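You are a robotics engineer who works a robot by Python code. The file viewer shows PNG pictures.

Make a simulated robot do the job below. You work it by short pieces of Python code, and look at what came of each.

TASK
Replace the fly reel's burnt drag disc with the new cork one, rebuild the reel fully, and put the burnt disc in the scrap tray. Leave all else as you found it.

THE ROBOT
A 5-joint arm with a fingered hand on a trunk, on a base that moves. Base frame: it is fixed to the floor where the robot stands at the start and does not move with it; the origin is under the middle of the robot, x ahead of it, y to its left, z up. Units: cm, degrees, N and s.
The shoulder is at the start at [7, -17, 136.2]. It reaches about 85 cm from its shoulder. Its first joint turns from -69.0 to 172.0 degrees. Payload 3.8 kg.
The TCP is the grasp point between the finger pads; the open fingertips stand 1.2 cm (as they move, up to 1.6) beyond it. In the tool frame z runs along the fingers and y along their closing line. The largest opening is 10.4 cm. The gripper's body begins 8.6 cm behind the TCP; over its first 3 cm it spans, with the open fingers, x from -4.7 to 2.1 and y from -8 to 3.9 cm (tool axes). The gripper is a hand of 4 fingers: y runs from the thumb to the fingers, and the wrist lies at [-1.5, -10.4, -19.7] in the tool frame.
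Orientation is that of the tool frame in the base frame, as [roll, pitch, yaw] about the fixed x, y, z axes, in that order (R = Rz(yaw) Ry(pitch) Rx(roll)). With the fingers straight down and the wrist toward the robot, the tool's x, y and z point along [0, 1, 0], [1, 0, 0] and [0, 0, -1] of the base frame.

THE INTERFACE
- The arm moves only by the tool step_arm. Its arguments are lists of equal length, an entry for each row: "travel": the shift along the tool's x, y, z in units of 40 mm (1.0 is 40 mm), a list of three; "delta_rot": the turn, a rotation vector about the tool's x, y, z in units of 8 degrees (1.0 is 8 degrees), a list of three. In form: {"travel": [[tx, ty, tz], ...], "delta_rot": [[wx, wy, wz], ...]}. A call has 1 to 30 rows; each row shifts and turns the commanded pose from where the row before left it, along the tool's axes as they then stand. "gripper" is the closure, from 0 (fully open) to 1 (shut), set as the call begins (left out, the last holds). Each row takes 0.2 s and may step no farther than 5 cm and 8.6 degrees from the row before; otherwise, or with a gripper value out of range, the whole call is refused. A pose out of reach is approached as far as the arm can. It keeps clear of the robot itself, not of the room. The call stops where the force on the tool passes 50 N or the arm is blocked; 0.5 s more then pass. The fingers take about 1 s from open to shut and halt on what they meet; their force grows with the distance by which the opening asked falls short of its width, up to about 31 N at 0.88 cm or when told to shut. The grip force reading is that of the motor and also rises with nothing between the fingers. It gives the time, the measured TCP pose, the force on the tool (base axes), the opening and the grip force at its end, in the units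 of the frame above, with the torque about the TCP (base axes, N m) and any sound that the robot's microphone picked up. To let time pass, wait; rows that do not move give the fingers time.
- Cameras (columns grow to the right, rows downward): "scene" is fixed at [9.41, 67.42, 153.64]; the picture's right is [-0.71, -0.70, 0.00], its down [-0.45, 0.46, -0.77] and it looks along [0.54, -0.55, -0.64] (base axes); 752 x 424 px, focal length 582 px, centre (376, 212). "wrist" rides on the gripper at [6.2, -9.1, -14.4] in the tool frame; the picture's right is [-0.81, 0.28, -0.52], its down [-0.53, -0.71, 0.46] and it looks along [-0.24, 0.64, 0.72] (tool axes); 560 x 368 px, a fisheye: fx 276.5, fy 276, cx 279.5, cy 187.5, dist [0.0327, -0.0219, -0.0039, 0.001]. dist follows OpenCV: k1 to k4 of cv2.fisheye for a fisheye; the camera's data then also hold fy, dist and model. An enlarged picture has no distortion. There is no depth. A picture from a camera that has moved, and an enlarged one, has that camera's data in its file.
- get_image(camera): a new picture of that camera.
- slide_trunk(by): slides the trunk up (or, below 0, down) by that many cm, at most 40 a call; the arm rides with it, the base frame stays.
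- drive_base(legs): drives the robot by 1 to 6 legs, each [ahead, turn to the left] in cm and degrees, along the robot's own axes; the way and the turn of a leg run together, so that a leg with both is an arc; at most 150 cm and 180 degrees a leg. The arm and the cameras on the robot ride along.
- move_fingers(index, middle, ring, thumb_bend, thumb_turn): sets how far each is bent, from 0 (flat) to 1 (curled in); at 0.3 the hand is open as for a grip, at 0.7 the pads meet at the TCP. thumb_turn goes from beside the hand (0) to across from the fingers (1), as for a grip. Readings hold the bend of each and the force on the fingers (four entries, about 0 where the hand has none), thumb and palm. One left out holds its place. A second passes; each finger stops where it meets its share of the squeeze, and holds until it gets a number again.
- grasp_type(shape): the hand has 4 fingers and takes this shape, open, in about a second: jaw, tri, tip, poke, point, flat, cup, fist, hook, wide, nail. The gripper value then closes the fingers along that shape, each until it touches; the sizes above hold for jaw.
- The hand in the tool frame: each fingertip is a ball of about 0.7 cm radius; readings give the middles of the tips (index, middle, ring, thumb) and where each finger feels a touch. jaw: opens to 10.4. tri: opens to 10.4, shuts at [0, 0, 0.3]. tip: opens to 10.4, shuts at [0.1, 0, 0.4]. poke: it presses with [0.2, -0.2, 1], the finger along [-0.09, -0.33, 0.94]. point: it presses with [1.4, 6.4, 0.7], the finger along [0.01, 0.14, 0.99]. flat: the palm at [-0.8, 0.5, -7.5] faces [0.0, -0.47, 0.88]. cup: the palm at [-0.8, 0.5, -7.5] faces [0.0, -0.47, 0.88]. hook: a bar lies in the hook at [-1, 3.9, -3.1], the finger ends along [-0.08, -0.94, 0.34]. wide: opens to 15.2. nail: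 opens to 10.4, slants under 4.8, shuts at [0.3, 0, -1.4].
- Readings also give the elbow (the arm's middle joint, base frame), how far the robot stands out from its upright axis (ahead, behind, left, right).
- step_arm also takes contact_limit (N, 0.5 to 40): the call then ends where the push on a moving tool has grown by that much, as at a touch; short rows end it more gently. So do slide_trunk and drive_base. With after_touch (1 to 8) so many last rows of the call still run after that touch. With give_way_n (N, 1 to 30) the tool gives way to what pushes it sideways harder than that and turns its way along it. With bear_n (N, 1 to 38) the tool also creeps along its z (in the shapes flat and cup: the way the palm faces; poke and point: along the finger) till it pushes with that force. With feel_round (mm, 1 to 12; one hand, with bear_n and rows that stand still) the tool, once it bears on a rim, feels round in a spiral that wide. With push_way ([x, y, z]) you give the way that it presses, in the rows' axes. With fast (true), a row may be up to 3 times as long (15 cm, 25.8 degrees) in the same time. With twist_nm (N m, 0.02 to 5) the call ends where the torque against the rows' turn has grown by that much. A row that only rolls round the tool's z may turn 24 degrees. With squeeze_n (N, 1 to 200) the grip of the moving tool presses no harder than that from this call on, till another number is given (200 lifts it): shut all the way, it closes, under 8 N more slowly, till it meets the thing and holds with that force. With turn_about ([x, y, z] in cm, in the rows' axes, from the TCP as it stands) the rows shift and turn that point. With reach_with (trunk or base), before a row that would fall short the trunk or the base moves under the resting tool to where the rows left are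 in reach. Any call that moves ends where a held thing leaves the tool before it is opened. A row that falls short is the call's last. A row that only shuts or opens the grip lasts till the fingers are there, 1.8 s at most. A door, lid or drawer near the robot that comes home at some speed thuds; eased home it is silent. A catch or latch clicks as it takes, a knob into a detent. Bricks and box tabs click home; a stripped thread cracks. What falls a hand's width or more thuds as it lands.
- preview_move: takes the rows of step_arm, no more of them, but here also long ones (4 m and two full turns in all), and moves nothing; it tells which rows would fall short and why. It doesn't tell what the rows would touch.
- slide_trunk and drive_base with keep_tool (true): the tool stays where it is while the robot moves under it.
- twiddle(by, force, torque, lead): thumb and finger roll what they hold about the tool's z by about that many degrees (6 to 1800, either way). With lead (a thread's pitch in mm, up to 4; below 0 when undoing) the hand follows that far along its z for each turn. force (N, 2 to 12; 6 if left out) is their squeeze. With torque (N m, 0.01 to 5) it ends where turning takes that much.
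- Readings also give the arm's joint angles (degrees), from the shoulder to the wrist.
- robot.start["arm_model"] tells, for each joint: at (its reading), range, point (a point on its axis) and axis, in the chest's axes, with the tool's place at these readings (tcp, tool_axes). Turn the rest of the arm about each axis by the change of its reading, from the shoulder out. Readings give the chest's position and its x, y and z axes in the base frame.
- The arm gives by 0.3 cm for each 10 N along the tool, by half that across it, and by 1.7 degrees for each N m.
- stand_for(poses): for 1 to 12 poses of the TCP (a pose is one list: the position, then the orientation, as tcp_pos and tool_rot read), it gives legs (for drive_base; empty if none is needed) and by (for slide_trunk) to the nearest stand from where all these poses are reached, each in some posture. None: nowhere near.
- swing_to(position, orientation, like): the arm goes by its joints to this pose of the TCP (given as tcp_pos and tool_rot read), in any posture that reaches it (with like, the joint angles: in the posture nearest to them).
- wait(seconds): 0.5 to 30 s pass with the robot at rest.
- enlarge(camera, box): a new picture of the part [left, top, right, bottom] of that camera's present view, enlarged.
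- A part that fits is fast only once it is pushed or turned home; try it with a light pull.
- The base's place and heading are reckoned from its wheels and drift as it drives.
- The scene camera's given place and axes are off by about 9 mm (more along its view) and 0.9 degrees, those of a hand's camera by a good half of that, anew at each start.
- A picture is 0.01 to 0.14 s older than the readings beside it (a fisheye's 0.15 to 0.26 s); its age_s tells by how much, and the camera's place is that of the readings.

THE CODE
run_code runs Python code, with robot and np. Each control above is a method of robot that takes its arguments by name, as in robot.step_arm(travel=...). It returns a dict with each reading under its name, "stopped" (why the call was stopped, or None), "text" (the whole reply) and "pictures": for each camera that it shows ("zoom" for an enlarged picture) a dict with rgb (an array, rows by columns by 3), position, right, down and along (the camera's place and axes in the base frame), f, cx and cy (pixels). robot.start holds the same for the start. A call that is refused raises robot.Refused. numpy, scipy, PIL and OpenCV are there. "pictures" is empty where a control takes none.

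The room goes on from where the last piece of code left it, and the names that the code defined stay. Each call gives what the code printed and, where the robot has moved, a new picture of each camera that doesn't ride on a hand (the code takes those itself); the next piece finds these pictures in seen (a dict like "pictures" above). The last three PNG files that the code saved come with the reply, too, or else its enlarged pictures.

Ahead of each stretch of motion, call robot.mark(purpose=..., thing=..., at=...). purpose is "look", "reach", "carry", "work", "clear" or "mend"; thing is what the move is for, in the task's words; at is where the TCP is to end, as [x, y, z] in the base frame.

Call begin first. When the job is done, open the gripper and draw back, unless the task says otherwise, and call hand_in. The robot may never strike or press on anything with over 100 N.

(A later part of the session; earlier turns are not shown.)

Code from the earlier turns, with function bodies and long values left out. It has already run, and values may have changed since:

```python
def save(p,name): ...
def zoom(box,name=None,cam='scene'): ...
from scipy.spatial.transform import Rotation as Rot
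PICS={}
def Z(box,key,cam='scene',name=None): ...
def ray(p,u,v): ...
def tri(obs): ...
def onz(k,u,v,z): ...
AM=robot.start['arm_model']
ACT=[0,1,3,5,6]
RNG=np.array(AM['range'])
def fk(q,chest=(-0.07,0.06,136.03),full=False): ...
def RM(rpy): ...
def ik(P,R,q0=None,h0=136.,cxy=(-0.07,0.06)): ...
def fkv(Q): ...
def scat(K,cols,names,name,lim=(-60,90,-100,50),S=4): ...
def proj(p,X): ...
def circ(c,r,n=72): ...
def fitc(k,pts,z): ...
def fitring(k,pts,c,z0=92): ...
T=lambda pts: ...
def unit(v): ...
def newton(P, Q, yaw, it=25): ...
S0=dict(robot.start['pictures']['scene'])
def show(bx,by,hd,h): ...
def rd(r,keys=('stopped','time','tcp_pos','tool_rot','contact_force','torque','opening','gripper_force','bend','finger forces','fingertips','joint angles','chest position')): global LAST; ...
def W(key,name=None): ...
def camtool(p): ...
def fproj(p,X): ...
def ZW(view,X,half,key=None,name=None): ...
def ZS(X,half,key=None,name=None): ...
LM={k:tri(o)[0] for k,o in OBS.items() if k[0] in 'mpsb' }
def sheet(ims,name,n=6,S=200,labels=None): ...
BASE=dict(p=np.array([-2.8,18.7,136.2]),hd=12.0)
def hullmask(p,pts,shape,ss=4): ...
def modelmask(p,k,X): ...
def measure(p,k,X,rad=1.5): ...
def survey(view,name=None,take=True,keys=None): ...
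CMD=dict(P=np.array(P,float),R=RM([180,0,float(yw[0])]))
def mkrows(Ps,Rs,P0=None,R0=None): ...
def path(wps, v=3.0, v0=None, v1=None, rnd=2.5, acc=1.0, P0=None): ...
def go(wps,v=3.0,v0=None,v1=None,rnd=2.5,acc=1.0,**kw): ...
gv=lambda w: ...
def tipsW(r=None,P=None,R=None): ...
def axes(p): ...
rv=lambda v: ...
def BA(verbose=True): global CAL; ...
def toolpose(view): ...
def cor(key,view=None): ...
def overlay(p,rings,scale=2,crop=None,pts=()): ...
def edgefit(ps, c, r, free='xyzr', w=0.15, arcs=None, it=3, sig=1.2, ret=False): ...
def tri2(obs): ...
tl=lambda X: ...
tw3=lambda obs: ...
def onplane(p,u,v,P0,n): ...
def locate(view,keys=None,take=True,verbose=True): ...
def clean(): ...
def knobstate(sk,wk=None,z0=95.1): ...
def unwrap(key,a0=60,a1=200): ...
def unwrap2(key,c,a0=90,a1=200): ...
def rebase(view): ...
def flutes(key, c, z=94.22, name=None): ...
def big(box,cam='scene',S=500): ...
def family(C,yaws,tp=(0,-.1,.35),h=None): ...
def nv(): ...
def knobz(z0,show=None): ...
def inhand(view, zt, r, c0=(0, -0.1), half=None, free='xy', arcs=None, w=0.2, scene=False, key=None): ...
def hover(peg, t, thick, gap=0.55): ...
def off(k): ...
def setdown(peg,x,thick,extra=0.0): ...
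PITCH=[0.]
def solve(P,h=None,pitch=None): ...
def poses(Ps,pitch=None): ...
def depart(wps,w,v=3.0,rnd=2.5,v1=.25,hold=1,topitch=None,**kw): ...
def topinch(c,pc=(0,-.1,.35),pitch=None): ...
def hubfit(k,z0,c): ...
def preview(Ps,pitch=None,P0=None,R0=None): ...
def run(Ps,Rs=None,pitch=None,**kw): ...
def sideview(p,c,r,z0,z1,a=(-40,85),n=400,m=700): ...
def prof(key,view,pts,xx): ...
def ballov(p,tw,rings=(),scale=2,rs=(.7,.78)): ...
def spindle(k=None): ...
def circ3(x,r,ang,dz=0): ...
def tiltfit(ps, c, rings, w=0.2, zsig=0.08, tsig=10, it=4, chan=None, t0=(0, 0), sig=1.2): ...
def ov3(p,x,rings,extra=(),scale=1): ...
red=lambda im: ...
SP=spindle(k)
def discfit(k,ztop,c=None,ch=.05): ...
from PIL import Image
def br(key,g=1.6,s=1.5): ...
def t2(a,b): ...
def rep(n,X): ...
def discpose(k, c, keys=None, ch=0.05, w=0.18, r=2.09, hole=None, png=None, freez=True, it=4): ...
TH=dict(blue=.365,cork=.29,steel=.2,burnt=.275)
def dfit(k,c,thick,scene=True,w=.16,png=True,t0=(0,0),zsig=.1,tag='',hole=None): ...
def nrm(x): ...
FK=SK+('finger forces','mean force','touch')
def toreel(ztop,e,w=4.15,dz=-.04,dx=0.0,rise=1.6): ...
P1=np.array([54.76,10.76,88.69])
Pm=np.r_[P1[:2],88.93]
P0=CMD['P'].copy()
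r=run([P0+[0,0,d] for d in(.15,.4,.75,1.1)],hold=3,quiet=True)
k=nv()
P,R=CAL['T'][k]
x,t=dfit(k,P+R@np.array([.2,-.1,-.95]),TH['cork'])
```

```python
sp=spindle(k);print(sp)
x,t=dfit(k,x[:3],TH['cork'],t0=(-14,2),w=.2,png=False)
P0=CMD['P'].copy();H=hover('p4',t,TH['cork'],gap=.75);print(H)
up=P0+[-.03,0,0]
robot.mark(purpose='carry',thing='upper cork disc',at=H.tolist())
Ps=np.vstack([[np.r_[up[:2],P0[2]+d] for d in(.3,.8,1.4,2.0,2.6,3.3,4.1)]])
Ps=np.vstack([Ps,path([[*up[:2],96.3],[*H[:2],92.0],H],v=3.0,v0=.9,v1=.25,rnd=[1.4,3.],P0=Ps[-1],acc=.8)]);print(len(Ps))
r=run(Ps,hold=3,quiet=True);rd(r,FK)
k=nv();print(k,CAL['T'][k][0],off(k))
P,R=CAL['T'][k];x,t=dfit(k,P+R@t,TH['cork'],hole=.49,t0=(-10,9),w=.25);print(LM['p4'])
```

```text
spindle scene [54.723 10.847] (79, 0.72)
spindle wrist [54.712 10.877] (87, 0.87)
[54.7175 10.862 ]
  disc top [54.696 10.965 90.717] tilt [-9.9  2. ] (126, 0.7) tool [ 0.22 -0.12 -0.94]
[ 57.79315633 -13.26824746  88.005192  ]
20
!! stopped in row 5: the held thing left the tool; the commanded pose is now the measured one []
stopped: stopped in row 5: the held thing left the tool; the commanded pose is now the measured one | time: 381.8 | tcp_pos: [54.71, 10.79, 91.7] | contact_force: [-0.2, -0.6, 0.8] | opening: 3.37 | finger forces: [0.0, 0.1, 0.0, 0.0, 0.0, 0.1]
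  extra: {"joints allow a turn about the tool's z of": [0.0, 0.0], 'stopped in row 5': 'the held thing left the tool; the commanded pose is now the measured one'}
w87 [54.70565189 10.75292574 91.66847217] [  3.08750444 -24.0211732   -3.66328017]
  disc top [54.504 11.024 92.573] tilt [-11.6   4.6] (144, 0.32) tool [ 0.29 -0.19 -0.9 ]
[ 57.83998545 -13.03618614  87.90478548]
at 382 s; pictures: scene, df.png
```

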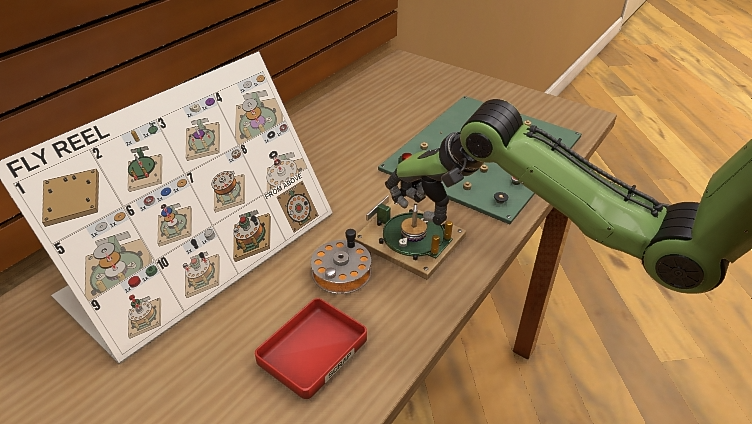

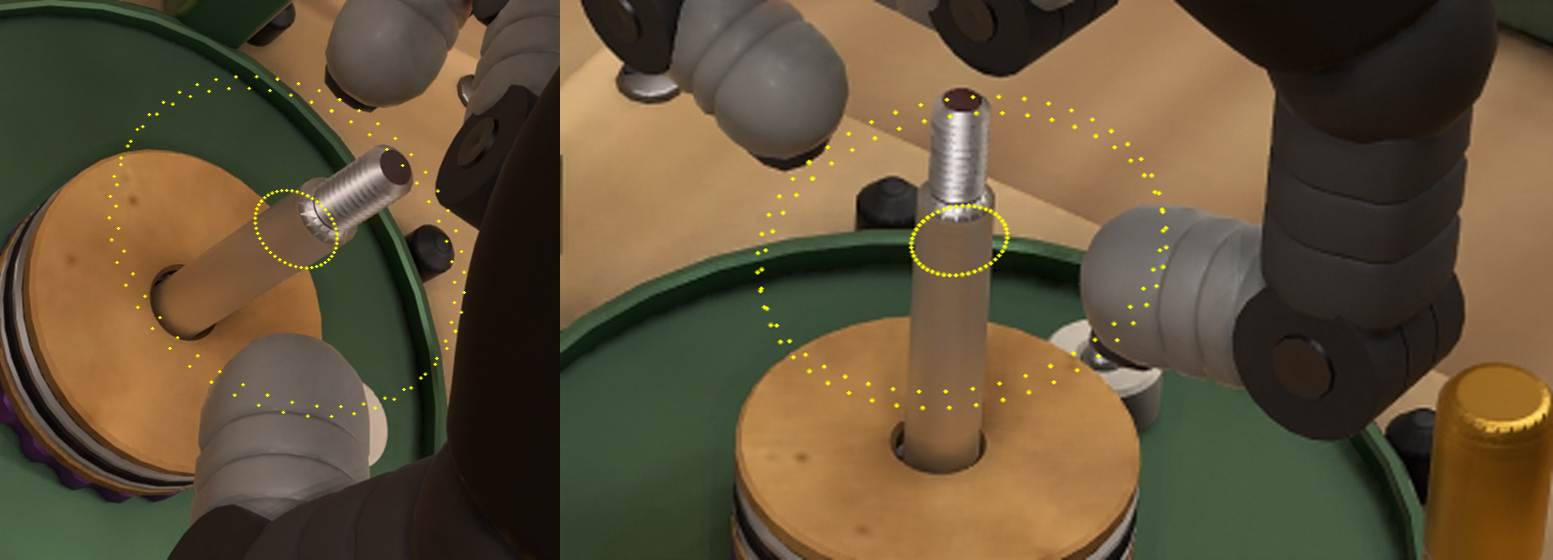

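```python
rebase(k);print(BASE)
for h in(148,144,140,136.2,130,124,118,112,106):
    o=[]
    for p in(0,-6,-9,-12):
        Q,yw,e=solve([[54.8,11.0,88.6]],h=h,pitch=p);mg=np.minimum(Q-RNG[ACT,0],RNG[ACT,1]-Q).min()
        o.append('p%d yaw %.1f e%.2f mg%.0f'%(p,yw[0],e[0],mg))
    print(h,o,Q.round(0))
print(RNG[ACT])
print(AM)
```

```text
{'p': array([ -2.8,  18.7, 136.2]), 'hd': 12.0}
148 ['p0 yaw 96.4 e0.00 mg27', 'p-6 yaw 87.8 e0.00 mg27', 'p-9 yaw 83.7 e0.00 mg28', 'p-12 yaw 79.9 e0.00 mg28'] [[ 10.   5.  71. -42.  27.]]
144 ['p0 yaw 96.0 e0.00 mg27', 'p-6 yaw 87.3 e0.00 mg28', 'p-9 yaw 83.3 e0.00 mg28', 'p-12 yaw 79.4 e0.00 mg28'] [[  8.   5.  81. -51.  28.]]
140 ['p0 yaw 95.5 e0.00 mg27', 'p-6 yaw 86.8 e0.00 mg28', 'p-9 yaw 82.7 e0.00 mg28', 'p-12 yaw 78.9 e0.00 mg29'] [[  8.   6.  90. -59.  28.]]
136.2 ['p0 yaw 95.0 e0.00 mg28', 'p-6 yaw 86.3 e0.00 mg28', 'p-9 yaw 82.2 e0.00 mg29', 'p-12 yaw 78.3 e0.00 mg29'] [[  8.   6.  97. -67.  29.]]
130 ['p0 yaw 94.2 e0.00 mg28', 'p-6 yaw 85.4 e0.00 mg29', 'p-9 yaw 81.2 e0.00 mg29', 'p-12 yaw 77.3 e0.00 mg29'] [[ 11.   6. 106. -79.  30.]]
124 ['p0 yaw 93.5 e0.00 mg23', 'p-6 yaw 84.5 e0.00 mg23', 'p-9 yaw 80.3 e0.00 mg24', 'p-12 yaw 76.4 e0.00 mg25'] [[ 16.   7. 113. -90.  30.]]
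118 ['p0 yaw 92.8 e0.00 mg11', 'p-6 yaw 83.8 e0.00 mg12', 'p-9 yaw 79.5 e0.00 mg12', 'p-12 yaw 75.5 e0.00 mg13'] [[  22.    7.  118. -102.   30.]]
112 ['p0 yaw 92.5 e0.00 mg1', 'p-6 yaw 83.3 e0.00 mg1', 'p-9 yaw 79.0 e0.00 mg2', 'p-12 yaw 75.0 e0.00 mg2'] [[  30.    7.  121. -113.   30.]]
106 ['p0 yaw 92.4 e0.00 mg-8', 'p-6 yaw 83.3 e0.00 mg-8', 'p-9 yaw 78.9 e0.00 mg-8', 'p-12 yaw 74.9 e0.00 mg-8'] [[  39.    7.  121. -123.   28.]]
[[ -66.  170.]
 [ -23.  147.]
 [   2.  144.]
 [-115.  115.]
 [-172.  172.]]
{'at': [-53.0, 130.79, 0.0, 136.36, 0.0, -46.35, 130.78], 'range': [[-66.0, 170.0], [-23.0, 147.0], [0.0, 0.0], [2.0, 144.0], [0.0, 0.0], [-115.0, 115.0], [-172.0, 172.0]], 'point': [[6.99, -10.01, 0.01], [6.99, -16.93, 0.01], [12.31, -24.64, 4.02], [26.49, -42.63, 11.0], [29.19, -39.21, 2.51], [29.92, -28.65, -13.6], [33.23, -28.65, -17.99]], 'axis': [[0.0, -1.0, 0.0002], [-0.6019, 0.0002, 0.7986], [0.0, 0.0, 0.0], [0.6046, 0.6533, 0.4556], [0.0, 0.0, 0.0], [0.6046, 0.6533, 0.4556], [0.6018, -0.0001, -0.7986]], 'slides': [False, False, False, False, False, False, False], 'tcp': [40.36, -27.15, -33.33], 'tool_axes': [[-0.0001, 1.0, -0.0002], [1.0, 0.0001, 0.0], [0.0, -0.0002, -1.0]]}
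at 382 s; pictures: none, as the robot has not moved
```

```python
def allsol(P,pitch,base,hd,N=300,seed=0):
    rng=np.random.default_rng(seed);Rz=Rot.from_euler('z',hd,degrees=True).as_matrix()
    PP=np.tile((np.array(P,float)-base)@Rz,(N,1));pit=np.radians(pitch);dn=np.tile([np.sin(pit),0,np.cos(pit)],(N,1))
    Q=rng.uniform(RNG[ACT,0],RNG[ACT,1],(N,5))
    def res(Q):
        p,R,_=fkv(Q);d=np.einsum('nij,nj->ni',R,dn);return np.c_[p-PP,30*d[:,:2],10*(d[:,2]+1)],R
    for _ in range(40):
        r,R=res(Q);J=np.stack([(res(Q+np.eye(5)[j]*.01)[0]-r)/.01 for j in range(5)],2)
        d=-np.linalg.solve(J.transpose(0,2,1)@J+1e-4*np.eye(5),J.transpose(0,2,1)@r[:,:,None])[:,:,0]
        Q=np.clip(Q+d*np.minimum(1,20/np.abs(d).max(1).clip(1e-9))[:,None],RNG[ACT,0],RNG[ACT,1])
    r,R=res(Q);ok=np.linalg.norm(r,axis=1)<.02;out=[]
    for q,Ri in zip(Q[ok],R[ok]):
        if not any(np.abs(q-o[0]).max()<3 for o in out): out.append((q,np.degrees(np.arctan2(Ri[1,0],Ri[0,0]))+hd))
    return out
for h in(148,136.2,124,112):
    print(h,[(q.round(0),round(y)) for q,y in allsol([54.8,11,88.6],-9,np.array([-2.8,18.7,h]),12)])
# table edge
for uv in[(380,423),(480,290),(560,190),(612,122)]:
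    print(uv,onz(cor('s0') if 's0' in PICS else S0,*uv,86.3) if True else None)
```

```text
148 [(array([ 10.,   5.,  71., -43.,  22.]), 84)]
136.2 [(array([  9.,   6.,  96., -68.,  24.]), 82)]
124 [(array([ 16.,   7., 112., -91.,  25.]), 80)]
112 [(array([  31.,    7.,  120., -113.,   24.]), 79)]
(380, 423) [35.21746729 38.92088227 86.3       ]
(480, 290) [39.869488   12.03428764 86.3       ]
(560, 190) [ 44.49564259 -19.0544149   86.3       ]
(612, 122) [ 49.36474819 -48.87552744  86.3       ]
at 382 s; pictures: none, as the robot has not moved
```

```python
TGT=dict(reel=([54.8,11,88.4],-9),reelup=([54.8,11,97.5],-9),p1=([*LM['p1'][:2],87.3],-9),p2=([*LM['p2'][:2],87.2],-9),p3=([*LM['p3'][:2],87.3],-9),p4=([*LM['p4'][:2],87.2],-9),p5=([*LM['p5'][:2],87.2],-9),p7=([*LM['p7'][:2],87.3],-2),new=([58.95,-19.73,87.2],-9),knob=([70.1,-4.25,88.3],0),spool=([58.6,24,88.2],9),tray=([49.5,37.5,87.5],-9))
def stand(x,y,hd,h):
    old=dict(BASE);BASE['p']=np.array([x,y,h]);BASE['hd']=hd
    Q,yw,e=solve([v[0] for v in TGT.values()],pitch=np.array([v[1] for v in TGT.values()]));BASE.update(old)
    return {n:(q,y_,e_) for n,q,y_,e_ in zip(TGT,Q,yw,e)}
def pr(s): print('   '+' '.join(f"{n}:y{y:.0f},j2={q[1]:.0f},el={q[2]:.0f}"+('!' if e>.05 else '') for n,(q,y,e) in s.items()))
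for st in[(-2.8,18.7,12,136.2),(-2.8,18.7,45,136.2),(-2.8,18.7,70,136.2),(2,35,12,130),(2,40,12,130),(4,42,0,128),(4,44,-10,128),(3,38,30,128),(0,5,12,136),(0,2,35,136),(-2.8,18.7,-20,136.2)]:
    print(st);pr(stand(*st))
```

```text
(-2.8, 18.7, 12, 136.2)
   reel:y82,j2=6,el=96 reelup:y81,j2=6,el=109 p1:y51,j2=28,el=102 p2:y53,j2=24,el=89 p3:y35,j2=33,el=95 p4:y41,j2=29,el=81 p5:y47,j2=25,el=63 p7:y47,j2=29,el=48 new:y29,j2=33,el=71 knob:y72,j2=18,el=47 spool:y127,j2=-8,el=76 tray:y126,j2=-22,el=77
(-2.8, 18.7, 45, 136.2)
   reel:y34,j2=39,el=106 reelup:y3,j2=37,el=108! p1:y48,j2=98,el=107! p2:y39,j2=46,el=116! p3:y45,j2=82,el=99! p4:y47,j2=48,el=121! p5:y-6,j2=43,el=77! p7:y-20,j2=42,el=63! new:y49,j2=50,el=121! knob:y-3,j2=45,el=27 spool:y102,j2=28,el=98 tray:y108,j2=11,el=102
(-2.8, 18.7, 70, 136.2)
   reel:y65,j2=79,el=110! reelup:y19,j2=36,el=131! p1:y34,j2=81,el=102 p2:y37,j2=95,el=93! p3:y30,j2=70,el=91 p4:y16,j2=101,el=80! p5:y48,j2=69,el=65! p7:y52,j2=66,el=68! new:y12,j2=104,el=80! knob:y37,j2=41,el=113! spool:y63,j2=42,el=103! tray:y86,j2=41,el=112
(2, 35, 12, 130)
   reel:y48,j2=28,el=114 reelup:y39,j2=30,el=123 p1:y-10,j2=40,el=101! p2:y-2,j2=39,el=88 p3:y-43,j2=40,el=74! p4:y-17,j2=41,el=70 p5:y8,j2=39,el=63 p7:y17,j2=42,el=38 new:y-19,j2=44,el=52 knob:y41,j2=32,el=60 spool:y102,j2=8,el=107 tray:y105,j2=-11,el=117
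(2, 40, 12, 130)
   reel:y34,j2=33,el=111 reelup:y23,j2=35,el=119 p1:y-44,j2=39,el=78! p2:y-19,j2=40,el=75 p3:y-75,j2=43,el=27 p4:y-24,j2=43,el=57 p5:y3,j2=41,el=50 p7:y24,j2=44,el=10! new:y-16,j2=46,el=38 knob:y35,j2=35,el=50 spool:y92,j2=14,el=107 tray:y95,j2=-4,el=120
(4, 42, 0, 128)
   reel:y45,j2=22,el=112 reelup:y39,j2=23,el=120 p1:y-8,j2=38,el=94 p2:y11,j2=34,el=86 p3:y-18,j2=40,el=77 p4:y4,j2=37,el=70 p5:y19,j2=33,el=54 p7:y36,j2=35,el=1! new:y3,j2=39,el=49 knob:y47,j2=25,el=50 spool:y99,j2=2,el=107 tray:y100,j2=-16,el=120
(4, 44, -10, 128)
   reel:y51,j2=11,el=105 reelup:y49,j2=12,el=113 p1:y14,j2=30,el=91 p2:y26,j2=25,el=79 p3:y7,j2=33,el=76 p4:y20,j2=28,el=62 p5:y30,j2=23,el=39 p7:y40,j2=25,el=9! new:y18,j2=30,el=35 knob:y56,j2=16,el=27 spool:y103,j2=-7,el=100 tray:y104,j2=-24,el=114
(3, 38, 30, 128)
   reel:y-11,j2=40,el=110! reelup:y-25,j2=44,el=111! p1:y19,j2=49,el=132! p2:y-20,j2=45,el=97! p3:y8,j2=49,el=123! p4:y-23,j2=47,el=90! p5:y-48,j2=54,el=15! p7:y-7,j2=60,el=1 new:y-27,j2=48,el=83! knob:y-17,j2=49,el=34 spool:y67,j2=35,el=117 tray:y88,j2=18,el=133
(0, 5, 12, 136)
   reel:y105,j2=-10,el=92 reelup:y108,j2=-11,el=105 p1:y77,j2=11,el=110 p2:y77,j2=10,el=97 p3:y65,j2=20,el=108 p4:y65,j2=17,el=95 p5:y67,j2=15,el=79 p7:y66,j2=20,el=73 new:y53,j2=24,el=90 knob:y90,j2=7,el=61 spool:y148,j2=-20,el=63 tray:y145,j2=-30,el=47
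(0, 2, 35, 136)
   reel:y97,j2=12,el=105 reelup:y93,j2=14,el=118 p1:y74,j2=38,el=118 p2:y65,j2=34,el=107 p3:y52,j2=44,el=115 p4:y43,j2=38,el=103 p5:y44,j2=36,el=89 p7:y21,j2=38,el=75 new:y-9,j2=35,el=86! knob:y72,j2=29,el=77 spool:y138,j2=-1,el=81 tray:y136,j2=-14,el=70
(-2.8, 18.7, -20, 136.2)
   reel:y101,j2=-25,el=66 reelup:y107,j2=-27,el=79 p1:y71,j2=-8,el=82 p2:y74,j2=-10,el=62 p3:y61,j2=-2,el=75 p4:y65,j2=-4,el=53 p5:y68,j2=-6,el=5! p7:y71,j2=-2,el=5! new:y58,j2=0,el=39 knob:y89,j2=-12,el=15! spool:y140,j2=-34,el=25 tray:y140,j2=-42,el=21
at 382 s; pictures: none, as the robot has not moved
```

```python
for hd in(22,26,30,34):
  for h in(146,136.2,126):
    st=(-2.8,18.7,hd,h);print(st);pr(stand(*st))
```

```text
(-2.8, 18.7, 22, 146)
   reel:y80,j2=14,el=82 reelup:y76,j2=17,el=100 p1:y57,j2=32,el=85 p2:y54,j2=29,el=72 p3:y41,j2=36,el=78 p4:y42,j2=33,el=63 p5:y45,j2=30,el=40 p7:y47,j2=33,el=17! new:y28,j2=36,el=49 knob:y70,j2=24,el=11! spool:y121,j2=1,el=63 tray:y117,j2=-11,el=65
(-2.8, 18.7, 22, 136.2)
   reel:y76,j2=17,el=102 reelup:y71,j2=20,el=115 p1:y37,j2=38,el=105 p2:y40,j2=34,el=92 p3:y-4,j2=37,el=90 p4:y20,j2=37,el=82 p5:y32,j2=35,el=68 p7:y29,j2=38,el=50 new:y-1,j2=39,el=66 knob:y61,j2=28,el=56 spool:y121,j2=2,el=85 tray:y120,j2=-13,el=87
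(-2.8, 18.7, 22, 126)
   reel:y70,j2=20,el=116 reelup:y66,j2=21,el=123 p1:y5,j2=38,el=113 p2:y22,j2=37,el=104 p3:y-47,j2=36,el=84! p4:y-4,j2=40,el=89 p5:y18,j2=38,el=80 p7:y15,j2=42,el=64 new:y-27,j2=42,el=68 knob:y54,j2=31,el=72 spool:y121,j2=2,el=99 tray:y124,j2=-15,el=101
(-2.8, 18.7, 26, 146)
   reel:y79,j2=18,el=84 reelup:y74,j2=22,el=102 p1:y56,j2=36,el=86 p2:y52,j2=33,el=73 p3:y35,j2=39,el=79 p4:y36,j2=36,el=64 p5:y41,j2=33,el=43 p7:y42,j2=36,el=18! new:y19,j2=38,el=49 knob:y67,j2=28,el=16 spool:y120,j2=5,el=67 tray:y116,j2=-8,el=69
(-2.8, 18.7, 26, 136.2)
   reel:y73,j2=22,el=104 reelup:y66,j2=25,el=116 p1:y21,j2=39,el=104 p2:y30,j2=37,el=92 p3:y-13,j2=37,el=89! p4:y-1,j2=38,el=76 p5:y22,j2=38,el=67 p7:y19,j2=40,el=47 new:y-29,j2=39,el=48 knob:y55,j2=32,el=58 spool:y118,j2=6,el=88 tray:y118,j2=-9,el=90
(-2.8, 18.7, 26, 126)
   reel:y65,j2=25,el=118 reelup:y59,j2=26,el=125 p1:y-18,j2=37,el=105! p2:y3,j2=39,el=99 p3:y-27,j2=41,el=95! p4:y-39,j2=39,el=71! p5:y4,j2=41,el=76 p7:y1,j2=44,el=57 new:y-65,j2=43,el=33 knob:y46,j2=35,el=72 spool:y117,j2=7,el=102 tray:y121,j2=-11,el=104
(-2.8, 18.7, 30, 146)
   reel:y78,j2=22,el=85 reelup:y70,j2=27,el=104 p1:y57,j2=40,el=86 p2:y48,j2=36,el=74 p3:y17,j2=39,el=78! p4:y25,j2=38,el=64 p5:y35,j2=36,el=44 p7:y38,j2=39,el=13! new:y1,j2=39,el=41 knob:y62,j2=31,el=25 spool:y118,j2=9,el=70 tray:y115,j2=-4,el=72
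(-2.8, 18.7, 30, 136.2)
   reel:y70,j2=27,el=105 reelup:y60,j2=30,el=118 p1:y-2,j2=36,el=99! p2:y9,j2=38,el=88 p3:y-2,j2=40,el=98! p4:y-15,j2=38,el=74! p5:y6,j2=40,el=62 p7:y5,j2=43,el=39 new:y-49,j2=41,el=21 knob:y48,j2=36,el=58 spool:y116,j2=11,el=90 tray:y116,j2=-5,el=93
(-2.8, 18.7, 30, 126)
   reel:y58,j2=30,el=119 reelup:y51,j2=32,el=126 p1:y-14,j2=39,el=108! p2:y-11,j2=39,el=94! p3:y-20,j2=43,el=101! p4:y-33,j2=41,el=77! p5:y-17,j2=43,el=65 p7:y-15,j2=47,el=46 new:y-37,j2=46,el=56! knob:y36,j2=39,el=71 spool:y113,j2=12,el=104 tray:y117,j2=-6,el=107
(-2.8, 18.7, 34, 146)
   reel:y77,j2=27,el=87 reelup:y67,j2=32,el=106 p1:y60,j2=44,el=86 p2:y41,j2=38,el=75 p3:y70,j2=52,el=78! p4:y-24,j2=35,el=36 p5:y26,j2=38,el=43 p7:y26,j2=41,el=22! new:y-17,j2=40,el=21 knob:y57,j2=34,el=29 spool:y117,j2=13,el=72 tray:y114,j2=-1,el=75
(-2.8, 18.7, 34, 136.2)
   reel:y66,j2=32,el=107 reelup:y51,j2=34,el=118 p1:y25,j2=42,el=113! p2:y-8,j2=37,el=84! p3:y21,j2=44,el=112! p4:y-15,j2=39,el=77! p5:y-18,j2=40,el=46 p7:y-6,j2=45,el=27 new:y-16,j2=42,el=74! knob:y37,j2=39,el=56 spool:y113,j2=15,el=93 tray:y114,j2=-1,el=96
(-2.8, 18.7, 34, 126)
   reel:y50,j2=35,el=119 reelup:y40,j2=36,el=125 p1:y-8,j2=42,el=112! p2:y-21,j2=40,el=90! p3:y-11,j2=44,el=108! p4:y-26,j2=44,el=83! p5:y-47,j2=44,el=40 p7:y-27,j2=50,el=32 new:y-30,j2=46,el=77! knob:y22,j2=42,el=67 spool:y108,j2=17,el=106 tray:y114,j2=-1,el=110
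at 382 s; pictures: none, as the robot has not moved
```

```python
PITCH[0]=-4.3
Pt=topinch([*SP,89.635],[0.0,-.11,-.88]);print(Pt,solve([Pt])[1])
robot.mark(purpose='mend',thing='upper cork disc',at=Pt.tolist())
Ps=path([Pt+[0,-.1,1.0],Pt],v=.9,v0=.3,v1=.15,rnd=.4,acc=.4);n=len(Ps)
Rs=poses(Ps,-1+(PITCH[0]+1)*np.clip(np.arange(1,n+1)/(n*.5),0,1))
r=run(Ps,Rs,hold=3,gripper=gv(3.88),quiet=True);rd(r,FK)
k=nv();print(k,CAL['T'][k][0],off(k))
x,t=dfit(k,[*SP,89.64],.29+.2+.275+.195+.285)
ZW(k,[50.2,10.8,91.0],2.6,'tk_w');Image.fromarray(br('tk_w',2.0,1.)).save('b3.png')
```

```text
[54.78011646 10.92170834 88.75747708] [88.56653845]
stopped: None | time: 383.6 | tcp_pos: [54.72, 11.1, 88.74] | contact_force: [0.7, -1.8, -0.1] | opening: 3.88 | finger forces: [0.3, 0.1, 0.0, 0.0, 1.3, 0.0] | mean force: [0.75, -1.03, 0.14] | touch: [None, None, None, [0.65, -5.29, -2.01]]
  extra: {'mean force': [0.75, -1.03, 0.14], 'touch': [None, None, None, [0.65, -5.29, -2.01]], "joints allow a turn about the tool's z of": [0.0, 0.0]}
w88 [54.82634255 11.03643277 88.64331561] [-0.04622609 -0.11472443  0.11416147]
  disc top [54.648 10.98  89.681] tilt [-1.1 -0.8] (106, 0.75) tool [ 0.02 -0.18 -1.04]
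at 384 s; pictures: scene, df.png, b3.png
```

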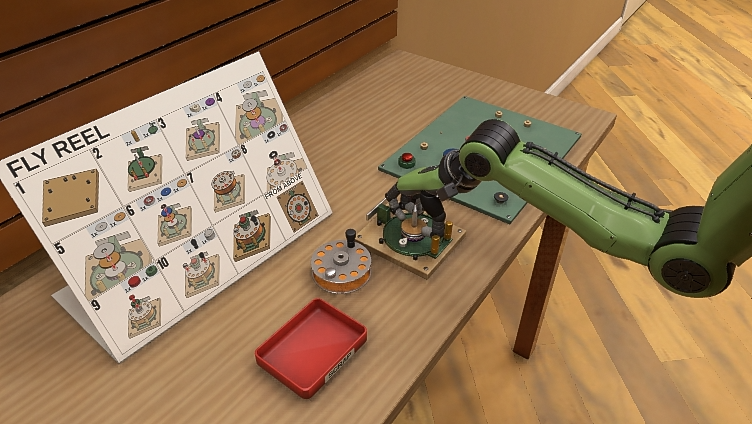

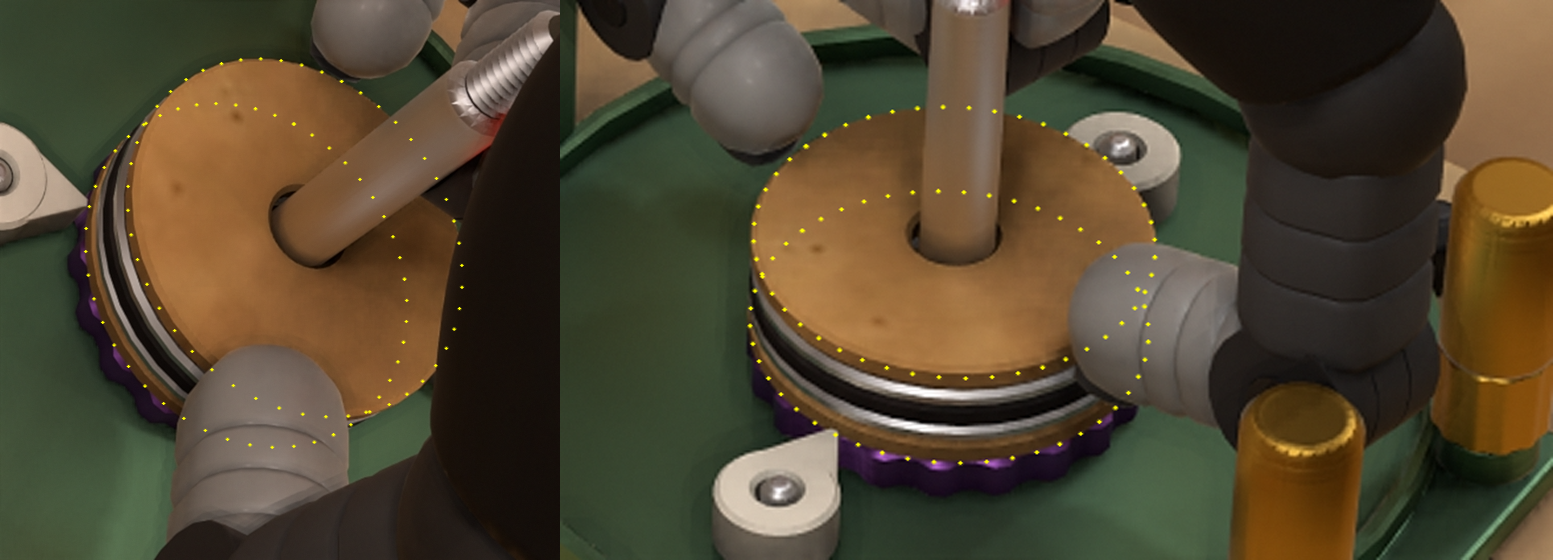

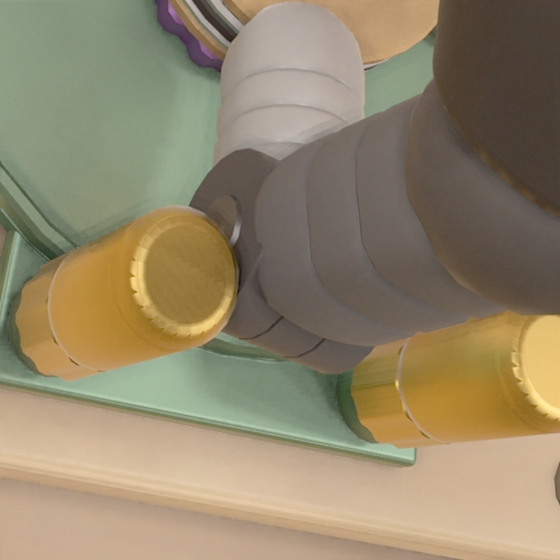

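```python
def fixcmd(k):
    # keep my command frame equal to where the hand really is
    CMD['P']=CAL['T'][k][0].copy()
fixcmd(k)
P1=CMD['P']+[-.06,-.09,.135]
robot.mark(purpose='mend',thing='upper cork disc',at=P1.tolist())
r=run([P1],hold=3,quiet=True);rd(r,FK)
k=nv();print(k,CAL['T'][k][0],off(k),Rot.from_matrix(CAL['T'][k][1]).as_euler('xyz',degrees=True).round(2))
x,t=dfit(k,[*SP,89.64],.29+.2+.275+.195+.285,png=False)
P,R=CAL['T'][k];print('spindle in tool',(R.T@(np.r_[SP,89.65]-P)).round(2))
if -.95<t[2]<-.86:
    r=run([P1],hold=3,gripper=gv(3.2),squeeze_n=1,quiet=True);rd(r,FK+('gripper_force','fingertips'))
    k=nv();print(k,CAL['T'][k][0],off(k))
    ZW(k,[54.67,10.86,89.6],3.2,'a1','a1.png')
    ZS([54.67,10.86,89.6],2.8,'a2','a2.png')
```

```text
stopped: None | time: 384.5 | tcp_pos: [54.75, 10.98, 88.66] | contact_force: [1.5, -0.5, -0.7] | opening: 4.03 | finger forces: [0.0, 0.1, 0.0, 0.0, 1.1, 0.0] | mean force: [0.55, -0.98, -0.39] | touch: [None, None, None, [0.69, -5.24, -1.92]]
  extra: {'mean force': [0.55, -0.98, -0.39], 'touch': [None, None, None, [0.69, -5.24, -1.92]], "joints allow a turn about the tool's z of": [0.0, 0.0]}
w89 [54.75615151 10.97499083 88.75996756] [ 0.01019104 -0.02855807  0.01834805] [179.93  -4.2   88.75]
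  disc top [54.617 10.952 89.69 ] tilt [-0.9 -0.6] (112, 0.8) tool [ 0.04 -0.14 -0.93]
spindle in tool [-0.05 -0.08 -0.9 ]
stopped: None | time: 390.3 | tcp_pos: [54.73, 10.96, 88.67] | contact_force: [0.3, -0.3, -0.2] | opening: 3.93 | finger forces: [0.1, 0.2, 0.1, 0.0, 0.4, 0.0] | mean force: [0.49, -0.57, 0.1] | touch: [None, None, None, [0.78, -5.22, -1.91]] | gripper_force: 0.9 | fingertips: [[0.22, 2.5, -1.41], [-0.86, -0.3, -4.92], [-2.48, -0.66, -5.71], [0.12, -2.73, -1.53]]
  extra: {'mean force': [0.49, -0.57, 0.1], 'touch': [None, None, None, [0.78, -5.22, -1.91]], "joints allow a turn about the tool's z of": [0.0, 0.0]}
w90 [54.73804963 10.95434224 88.76483728] [ 0.02829292 -0.00790947  0.01347833]
at 392 s; pictures: scene, a1.png, a2.png
```

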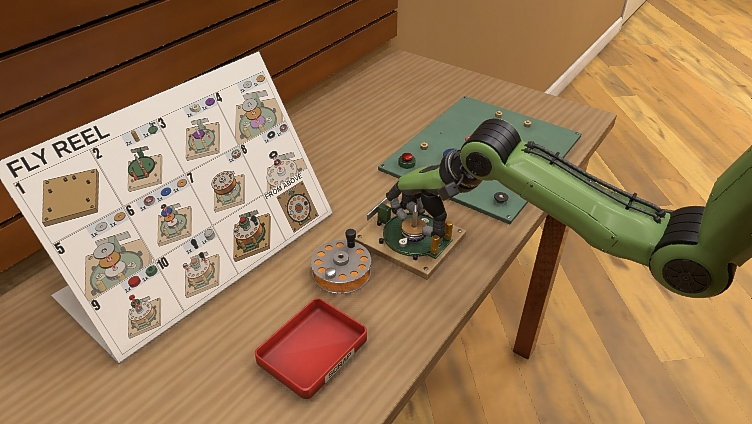

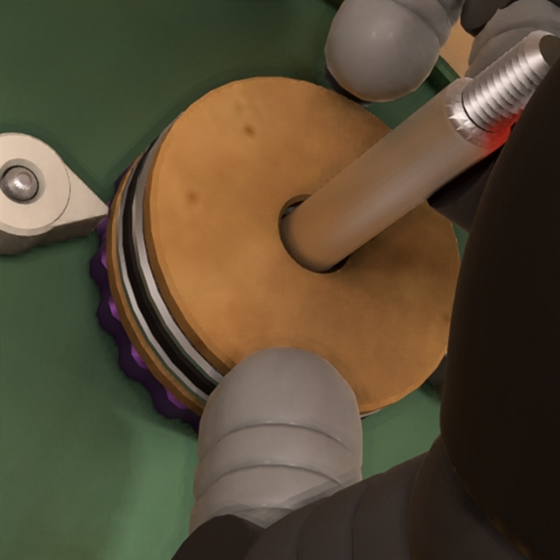

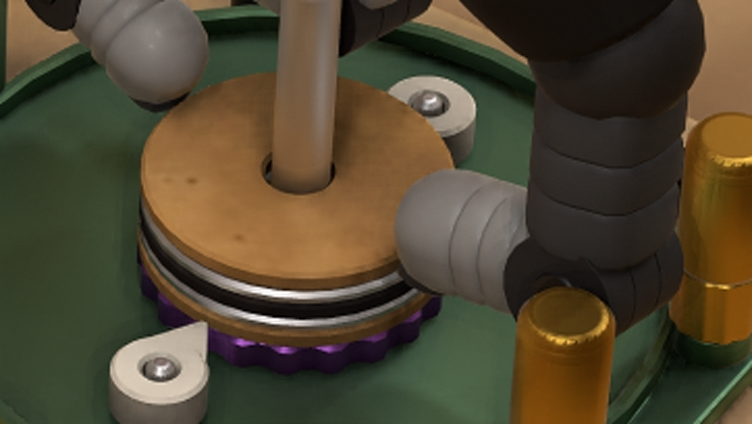

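```python
PITCH[0]=-3.4
P1=topinch([*SP,89.65],[0.0,-.11,-.895])+[0,0,.01];print(P1,CMD['P'])
robot.mark(purpose='mend',thing='upper cork disc',at=P1.tolist())
r=run([P1],hold=4,quiet=True);rd(r,FK+('gripper_force','fingertips'))
k=nv();print(k,CAL['T'][k][0],off(k))
P,R=CAL['T'][k];print('spindle in tool',(R.T@(np.r_[SP,89.65]-P)).round(2))
ZW(k,[54.67,10.86,89.6],3.2,'a1','a1.png')
ZS([54.67,10.86,89.6],2.8,'a2','a2.png')
```

```text
[54.77863853 10.91129116 88.76657535] [54.76634255 10.94643277 88.77831561]
stopped: None | time: 393.6 | tcp_pos: [54.73, 10.93, 88.65] | contact_force: [0.5, 0.7, 0.7] | opening: 3.93 | finger forces: [0.0, 0.2, 0.1, 0.0, 0.0, 0.1] | mean force: [0.21, -0.13, -0.15] | gripper_force: 0.7 | fingertips: [[0.22, 2.5, -1.41], [-0.86, -0.3, -4.92], [-2.48, -0.66, -5.71], [0.12, -2.73, -1.53]]
  extra: {'mean force': [0.21, -0.13, -0.15], "joints allow a turn about the tool's z of": [0.0, 0.0]}
w91 [54.73619315 10.92134594 88.75716651] [ 0.04244538 -0.01005478  0.00940885]
spindle in tool [-0.01 -0.07 -0.9 ]
at 396 s; pictures: scene, a1.png, a2.png
```

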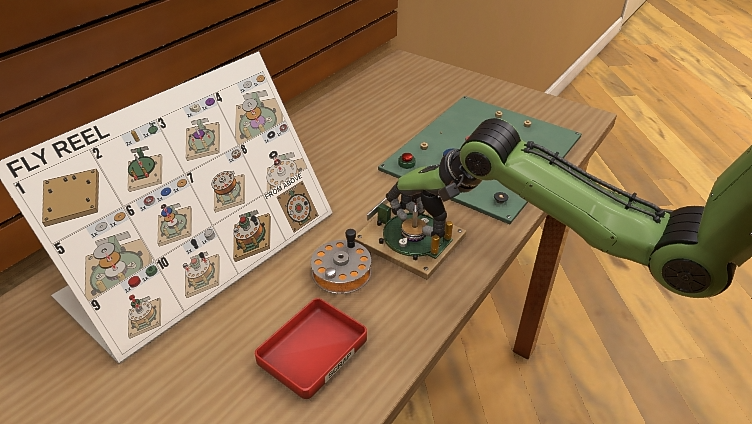

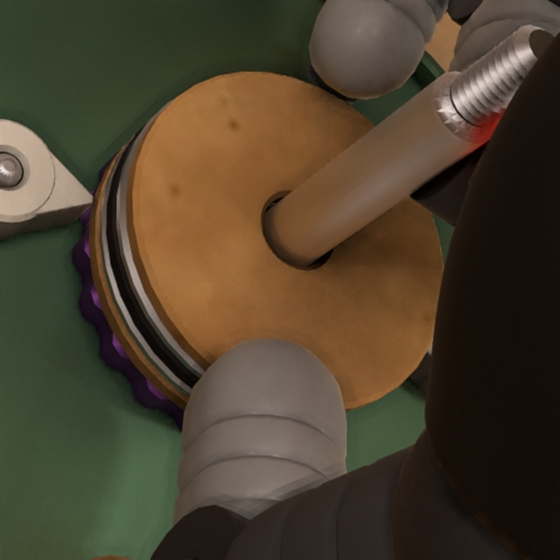

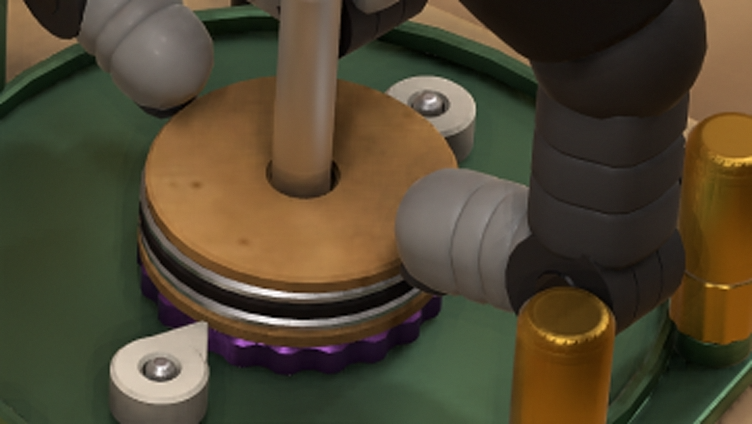

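```python
r=run([P1],hold=3,gripper=gv(3.15),squeeze_n=1,quiet=True);rd(r,FK+('gripper_force','fingertips'))
k=nv();print(k,CAL['T'][k][0],off(k))
ZW(k,[54.67,10.86,89.6],3.2,'a1','a1.png')
ZS([54.67,10.86,89.6],2.8,'a2','a2.png')
```

```text
stopped: None | time: 396.5 | tcp_pos: [54.8, 11.05, 88.81] | contact_force: [0.5, -0.7, -0.4] | opening: 3.43 | finger forces: [0.1, 0.2, 0.0, 0.1, 0.0, 0.1] | mean force: [-0.06, -0.24, 0.54] | gripper_force: 1.3 | fingertips: [[0.17, 2.29, -1.43], [-0.92, -0.43, -4.81], [-2.48, -0.66, -5.71], [0.12, -2.49, -1.51]]
  extra: {'mean force': [-0.06, -0.24, 0.54], "joints allow a turn about the tool's z of": [0.0, 0.0]}
w92 [54.73932099 10.92328621 88.81044213] [ 0.03931754 -0.01199505 -0.04386678]
at 397 s; pictures: scene, a1.png, a2.png
```

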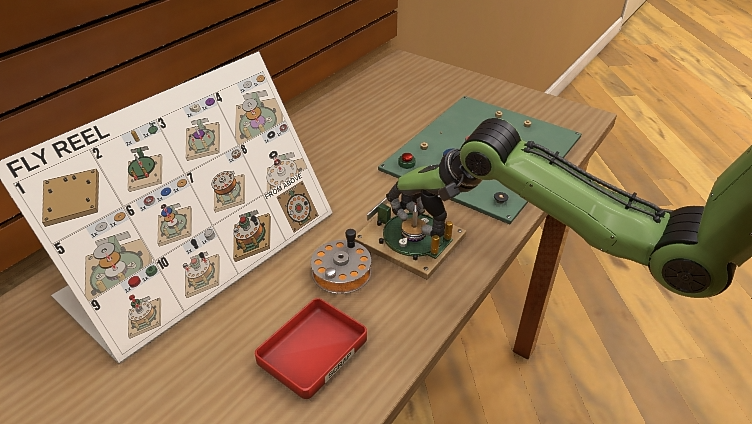

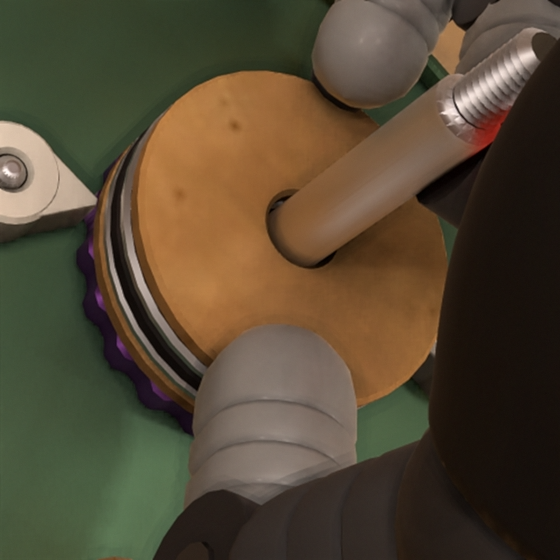

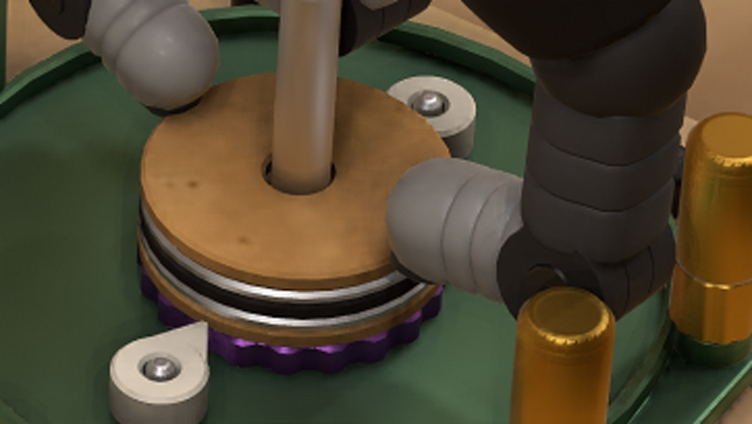

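```python
P2=P1+[0,0,-.085]
robot.mark(purpose='mend',thing='upper cork disc',at=P2.tolist())
r=run([P1,P1,P2],hold=3,gripper=gv(3.85),quiet=True);rd(r,FK)
k=nv();print(k,CAL['T'][k][0],off(k))
P,R=CAL['T'][k];ts=R.T@(np.r_[SP,89.65]-P);print('spindle in tool',ts.round(2))
if -1.01<ts[2]<-.945 and r['finger forces'][4]<.3:
    r=run([P2],hold=3,gripper=gv(3.2),squeeze_n=1,quiet=True);rd(r,FK+('gripper_force','fingertips'))
    k=nv();print(k,CAL['T'][k][0],off(k))
ZW(k,[54.67,10.86,89.6],3.2,'a1','a1.png')
ZS([54.67,10.86,89.6],2.8,'a2','a2.png')
```

```text
stopped: None | time: 398.1 | tcp_pos: [54.69, 10.89, 88.77] | contact_force: [-0.6, -0.2, -0.9] | opening: 4.0 | finger forces: [0.0, 0.1, 0.0, 0.1, 0.1, 0.1] | mean force: [-0.1, -0.28, 0.28]
  extra: {'mean force': [-0.1, -0.28, 0.28], "joints allow a turn about the tool's z of": [0.0, 0.0]}
w93 [54.73196532 10.91365592 88.7179991 ] [ 0.04667321 -0.00236476 -0.03642374]
spindle in tool [ 0.   -0.06 -0.93]
at 398 s; pictures: scene, a1.png, a2.png
```

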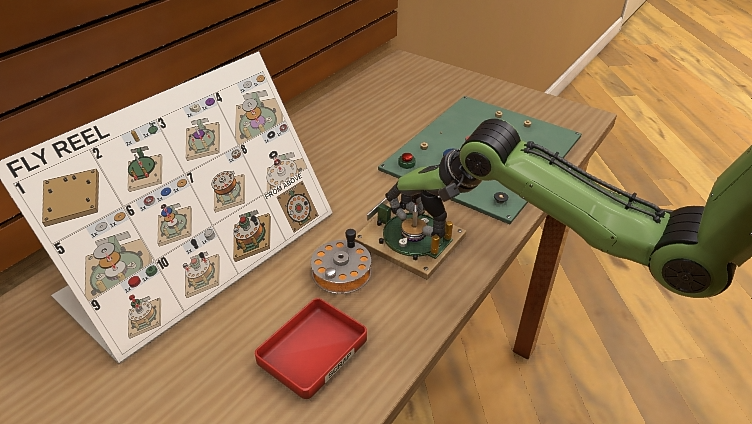

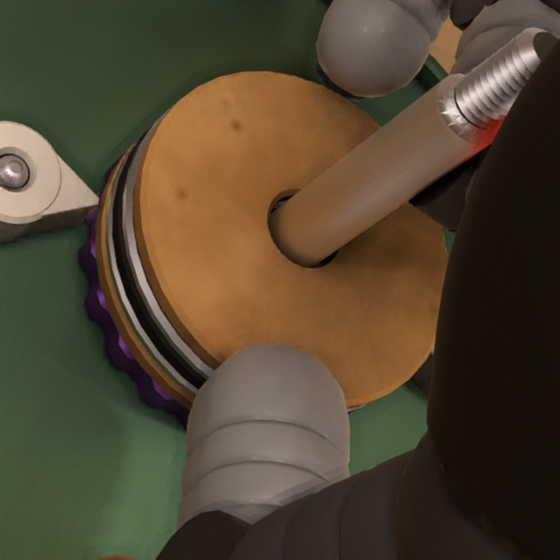

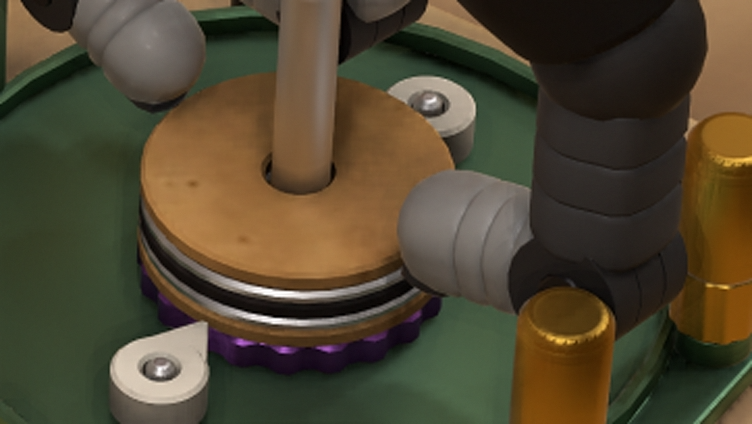

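```python
P2=P2+[0.03,0,-.06]
r=run([P2],hold=1,quiet=True)
r=run([P2],hold=4,gripper=gv(3.2),squeeze_n=1,quiet=True);rd(r,FK+('gripper_force','fingertips'))
k=nv();print(k,CAL['T'][k][0],off(k))
P,R=CAL['T'][k];ts=R.T@(np.r_[SP,89.65]-P);print('spindle in tool',ts.round(2))
ZW(k,[54.67,10.86,89.6],3.2,'a1','a1.png')
ZS([54.67,10.86,89.6],2.8,'a2','a2.png')
```

```text
stopped: None | time: 400.5 | tcp_pos: [54.77, 10.74, 88.69] | contact_force: [0.5, 0.1, 0.2] | opening: 3.59 | finger forces: [1.2, 0.0, 0.1, 0.1, 1.2, 0.1] | mean force: [-0.23, 0.07, -0.01] | touch: [[-0.24, 2.06, -0.76], None, None, [-0.19, -2.03, -0.68]] | gripper_force: 0.9 | fingertips: [[0.28, 2.53, -1.34], [-0.91, -0.35, -4.91], [-2.53, -0.64, -5.68], [0.02, -2.59, -1.58]]
  extra: {'mean force': [-0.23, 0.07, -0.01], 'touch': [[-0.24, 2.06, -0.76], None, None, [-0.19, -2.03, -0.68]], "joints allow a turn about the tool's z of": [0.0, 0.0]}
w94 [54.77674629 10.86430225 88.67371356] [ 0.03189224  0.04698891 -0.05213821]
spindle in tool [ 0.05 -0.11 -0.97]
at 401 s; pictures: scene, a1.png, a2.png
```

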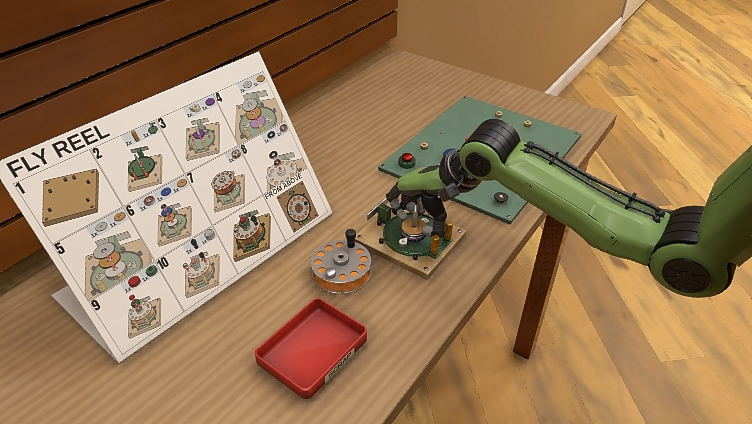

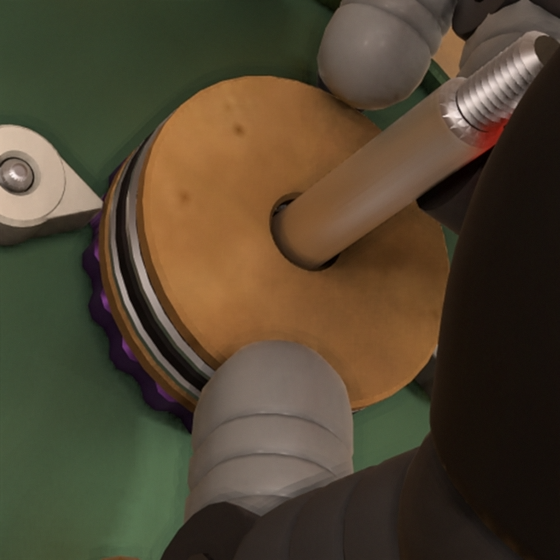

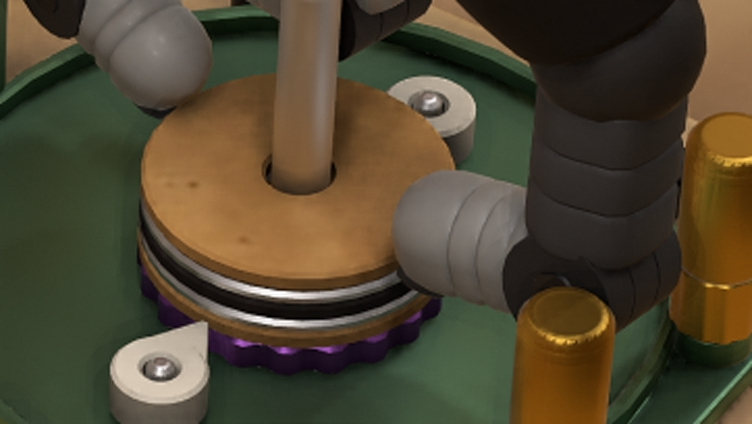

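```python
P0=CMD['P'].copy()
robot.mark(purpose='carry',thing='upper cork disc',at=(P0+[0,0,1.1]).tolist())
r=run([P0+[0,0,d] for d in(.15,.35)],quiet=True);rd(r,FK)
if not r['stopped']:
    r=run([P0+[0,0,d] for d in(.5,.7,.9,1.1)],hold=3,squeeze_n=2.2,quiet=True);rd(r,FK+('gripper_force','fingertips'))
k=nv();print(k,CAL['T'][k][0],off(k))
P,R=CAL['T'][k];x,t=dfit(k,P+R@np.array([.1,-.1,-.97]),TH['cork'],t0=(-5,0),w=.22)
```

```text
stopped: None | time: 401.2 | tcp_pos: [54.76, 10.8, 89.02] | contact_force: [0.0, 0.5, 0.3] | opening: 3.61 | finger forces: [1.0, 0.1, 0.0, 0.0, 0.9, 0.0] | touch: [[-0.31, 1.96, -0.77], None, None, [-0.22, -2.14, -0.72]]
  extra: {'touch': [[-0.31, 1.96, -0.77], None, None, [-0.22, -2.14, -0.72]], "joints allow a turn about the tool's z of": [0.0, 0.0]}
stopped: None | time: 402.7 | tcp_pos: [54.8, 10.99, 89.75] | contact_force: [0.9, 0.1, 0.7] | opening: 3.52 | finger forces: [2.7, 0.1, 0.0, 0.0, 2.5, 0.0] | mean force: [0.22, 0.08, -0.27] | touch: [[-0.32, 1.94, -0.76], None, None, [-0.23, -2.14, -0.68]] | gripper_force: 2.6 | fingertips: [[0.28, 2.53, -1.34], [-0.88, -0.38, -5.07], [-2.44, -0.72, -5.8], [0.05, -2.75, -1.39]]
  extra: {'mean force': [0.22, 0.08, -0.27], 'touch': [[-0.32, 1.94, -0.76], None, None, [-0.23, -2.14, -0.68]], "joints allow a turn about the tool's z of": [0.0, 0.0]}
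w95 [54.76368042 10.82528371 89.74450073] [ 0.04495811  0.08600745 -0.02292538]
  disc top [54.612 10.869 90.765] tilt [0.1 2.3] (120, 0.68) tool [ 0.1  -0.15 -1.02]
at 403 s; pictures: scene, df.png
```

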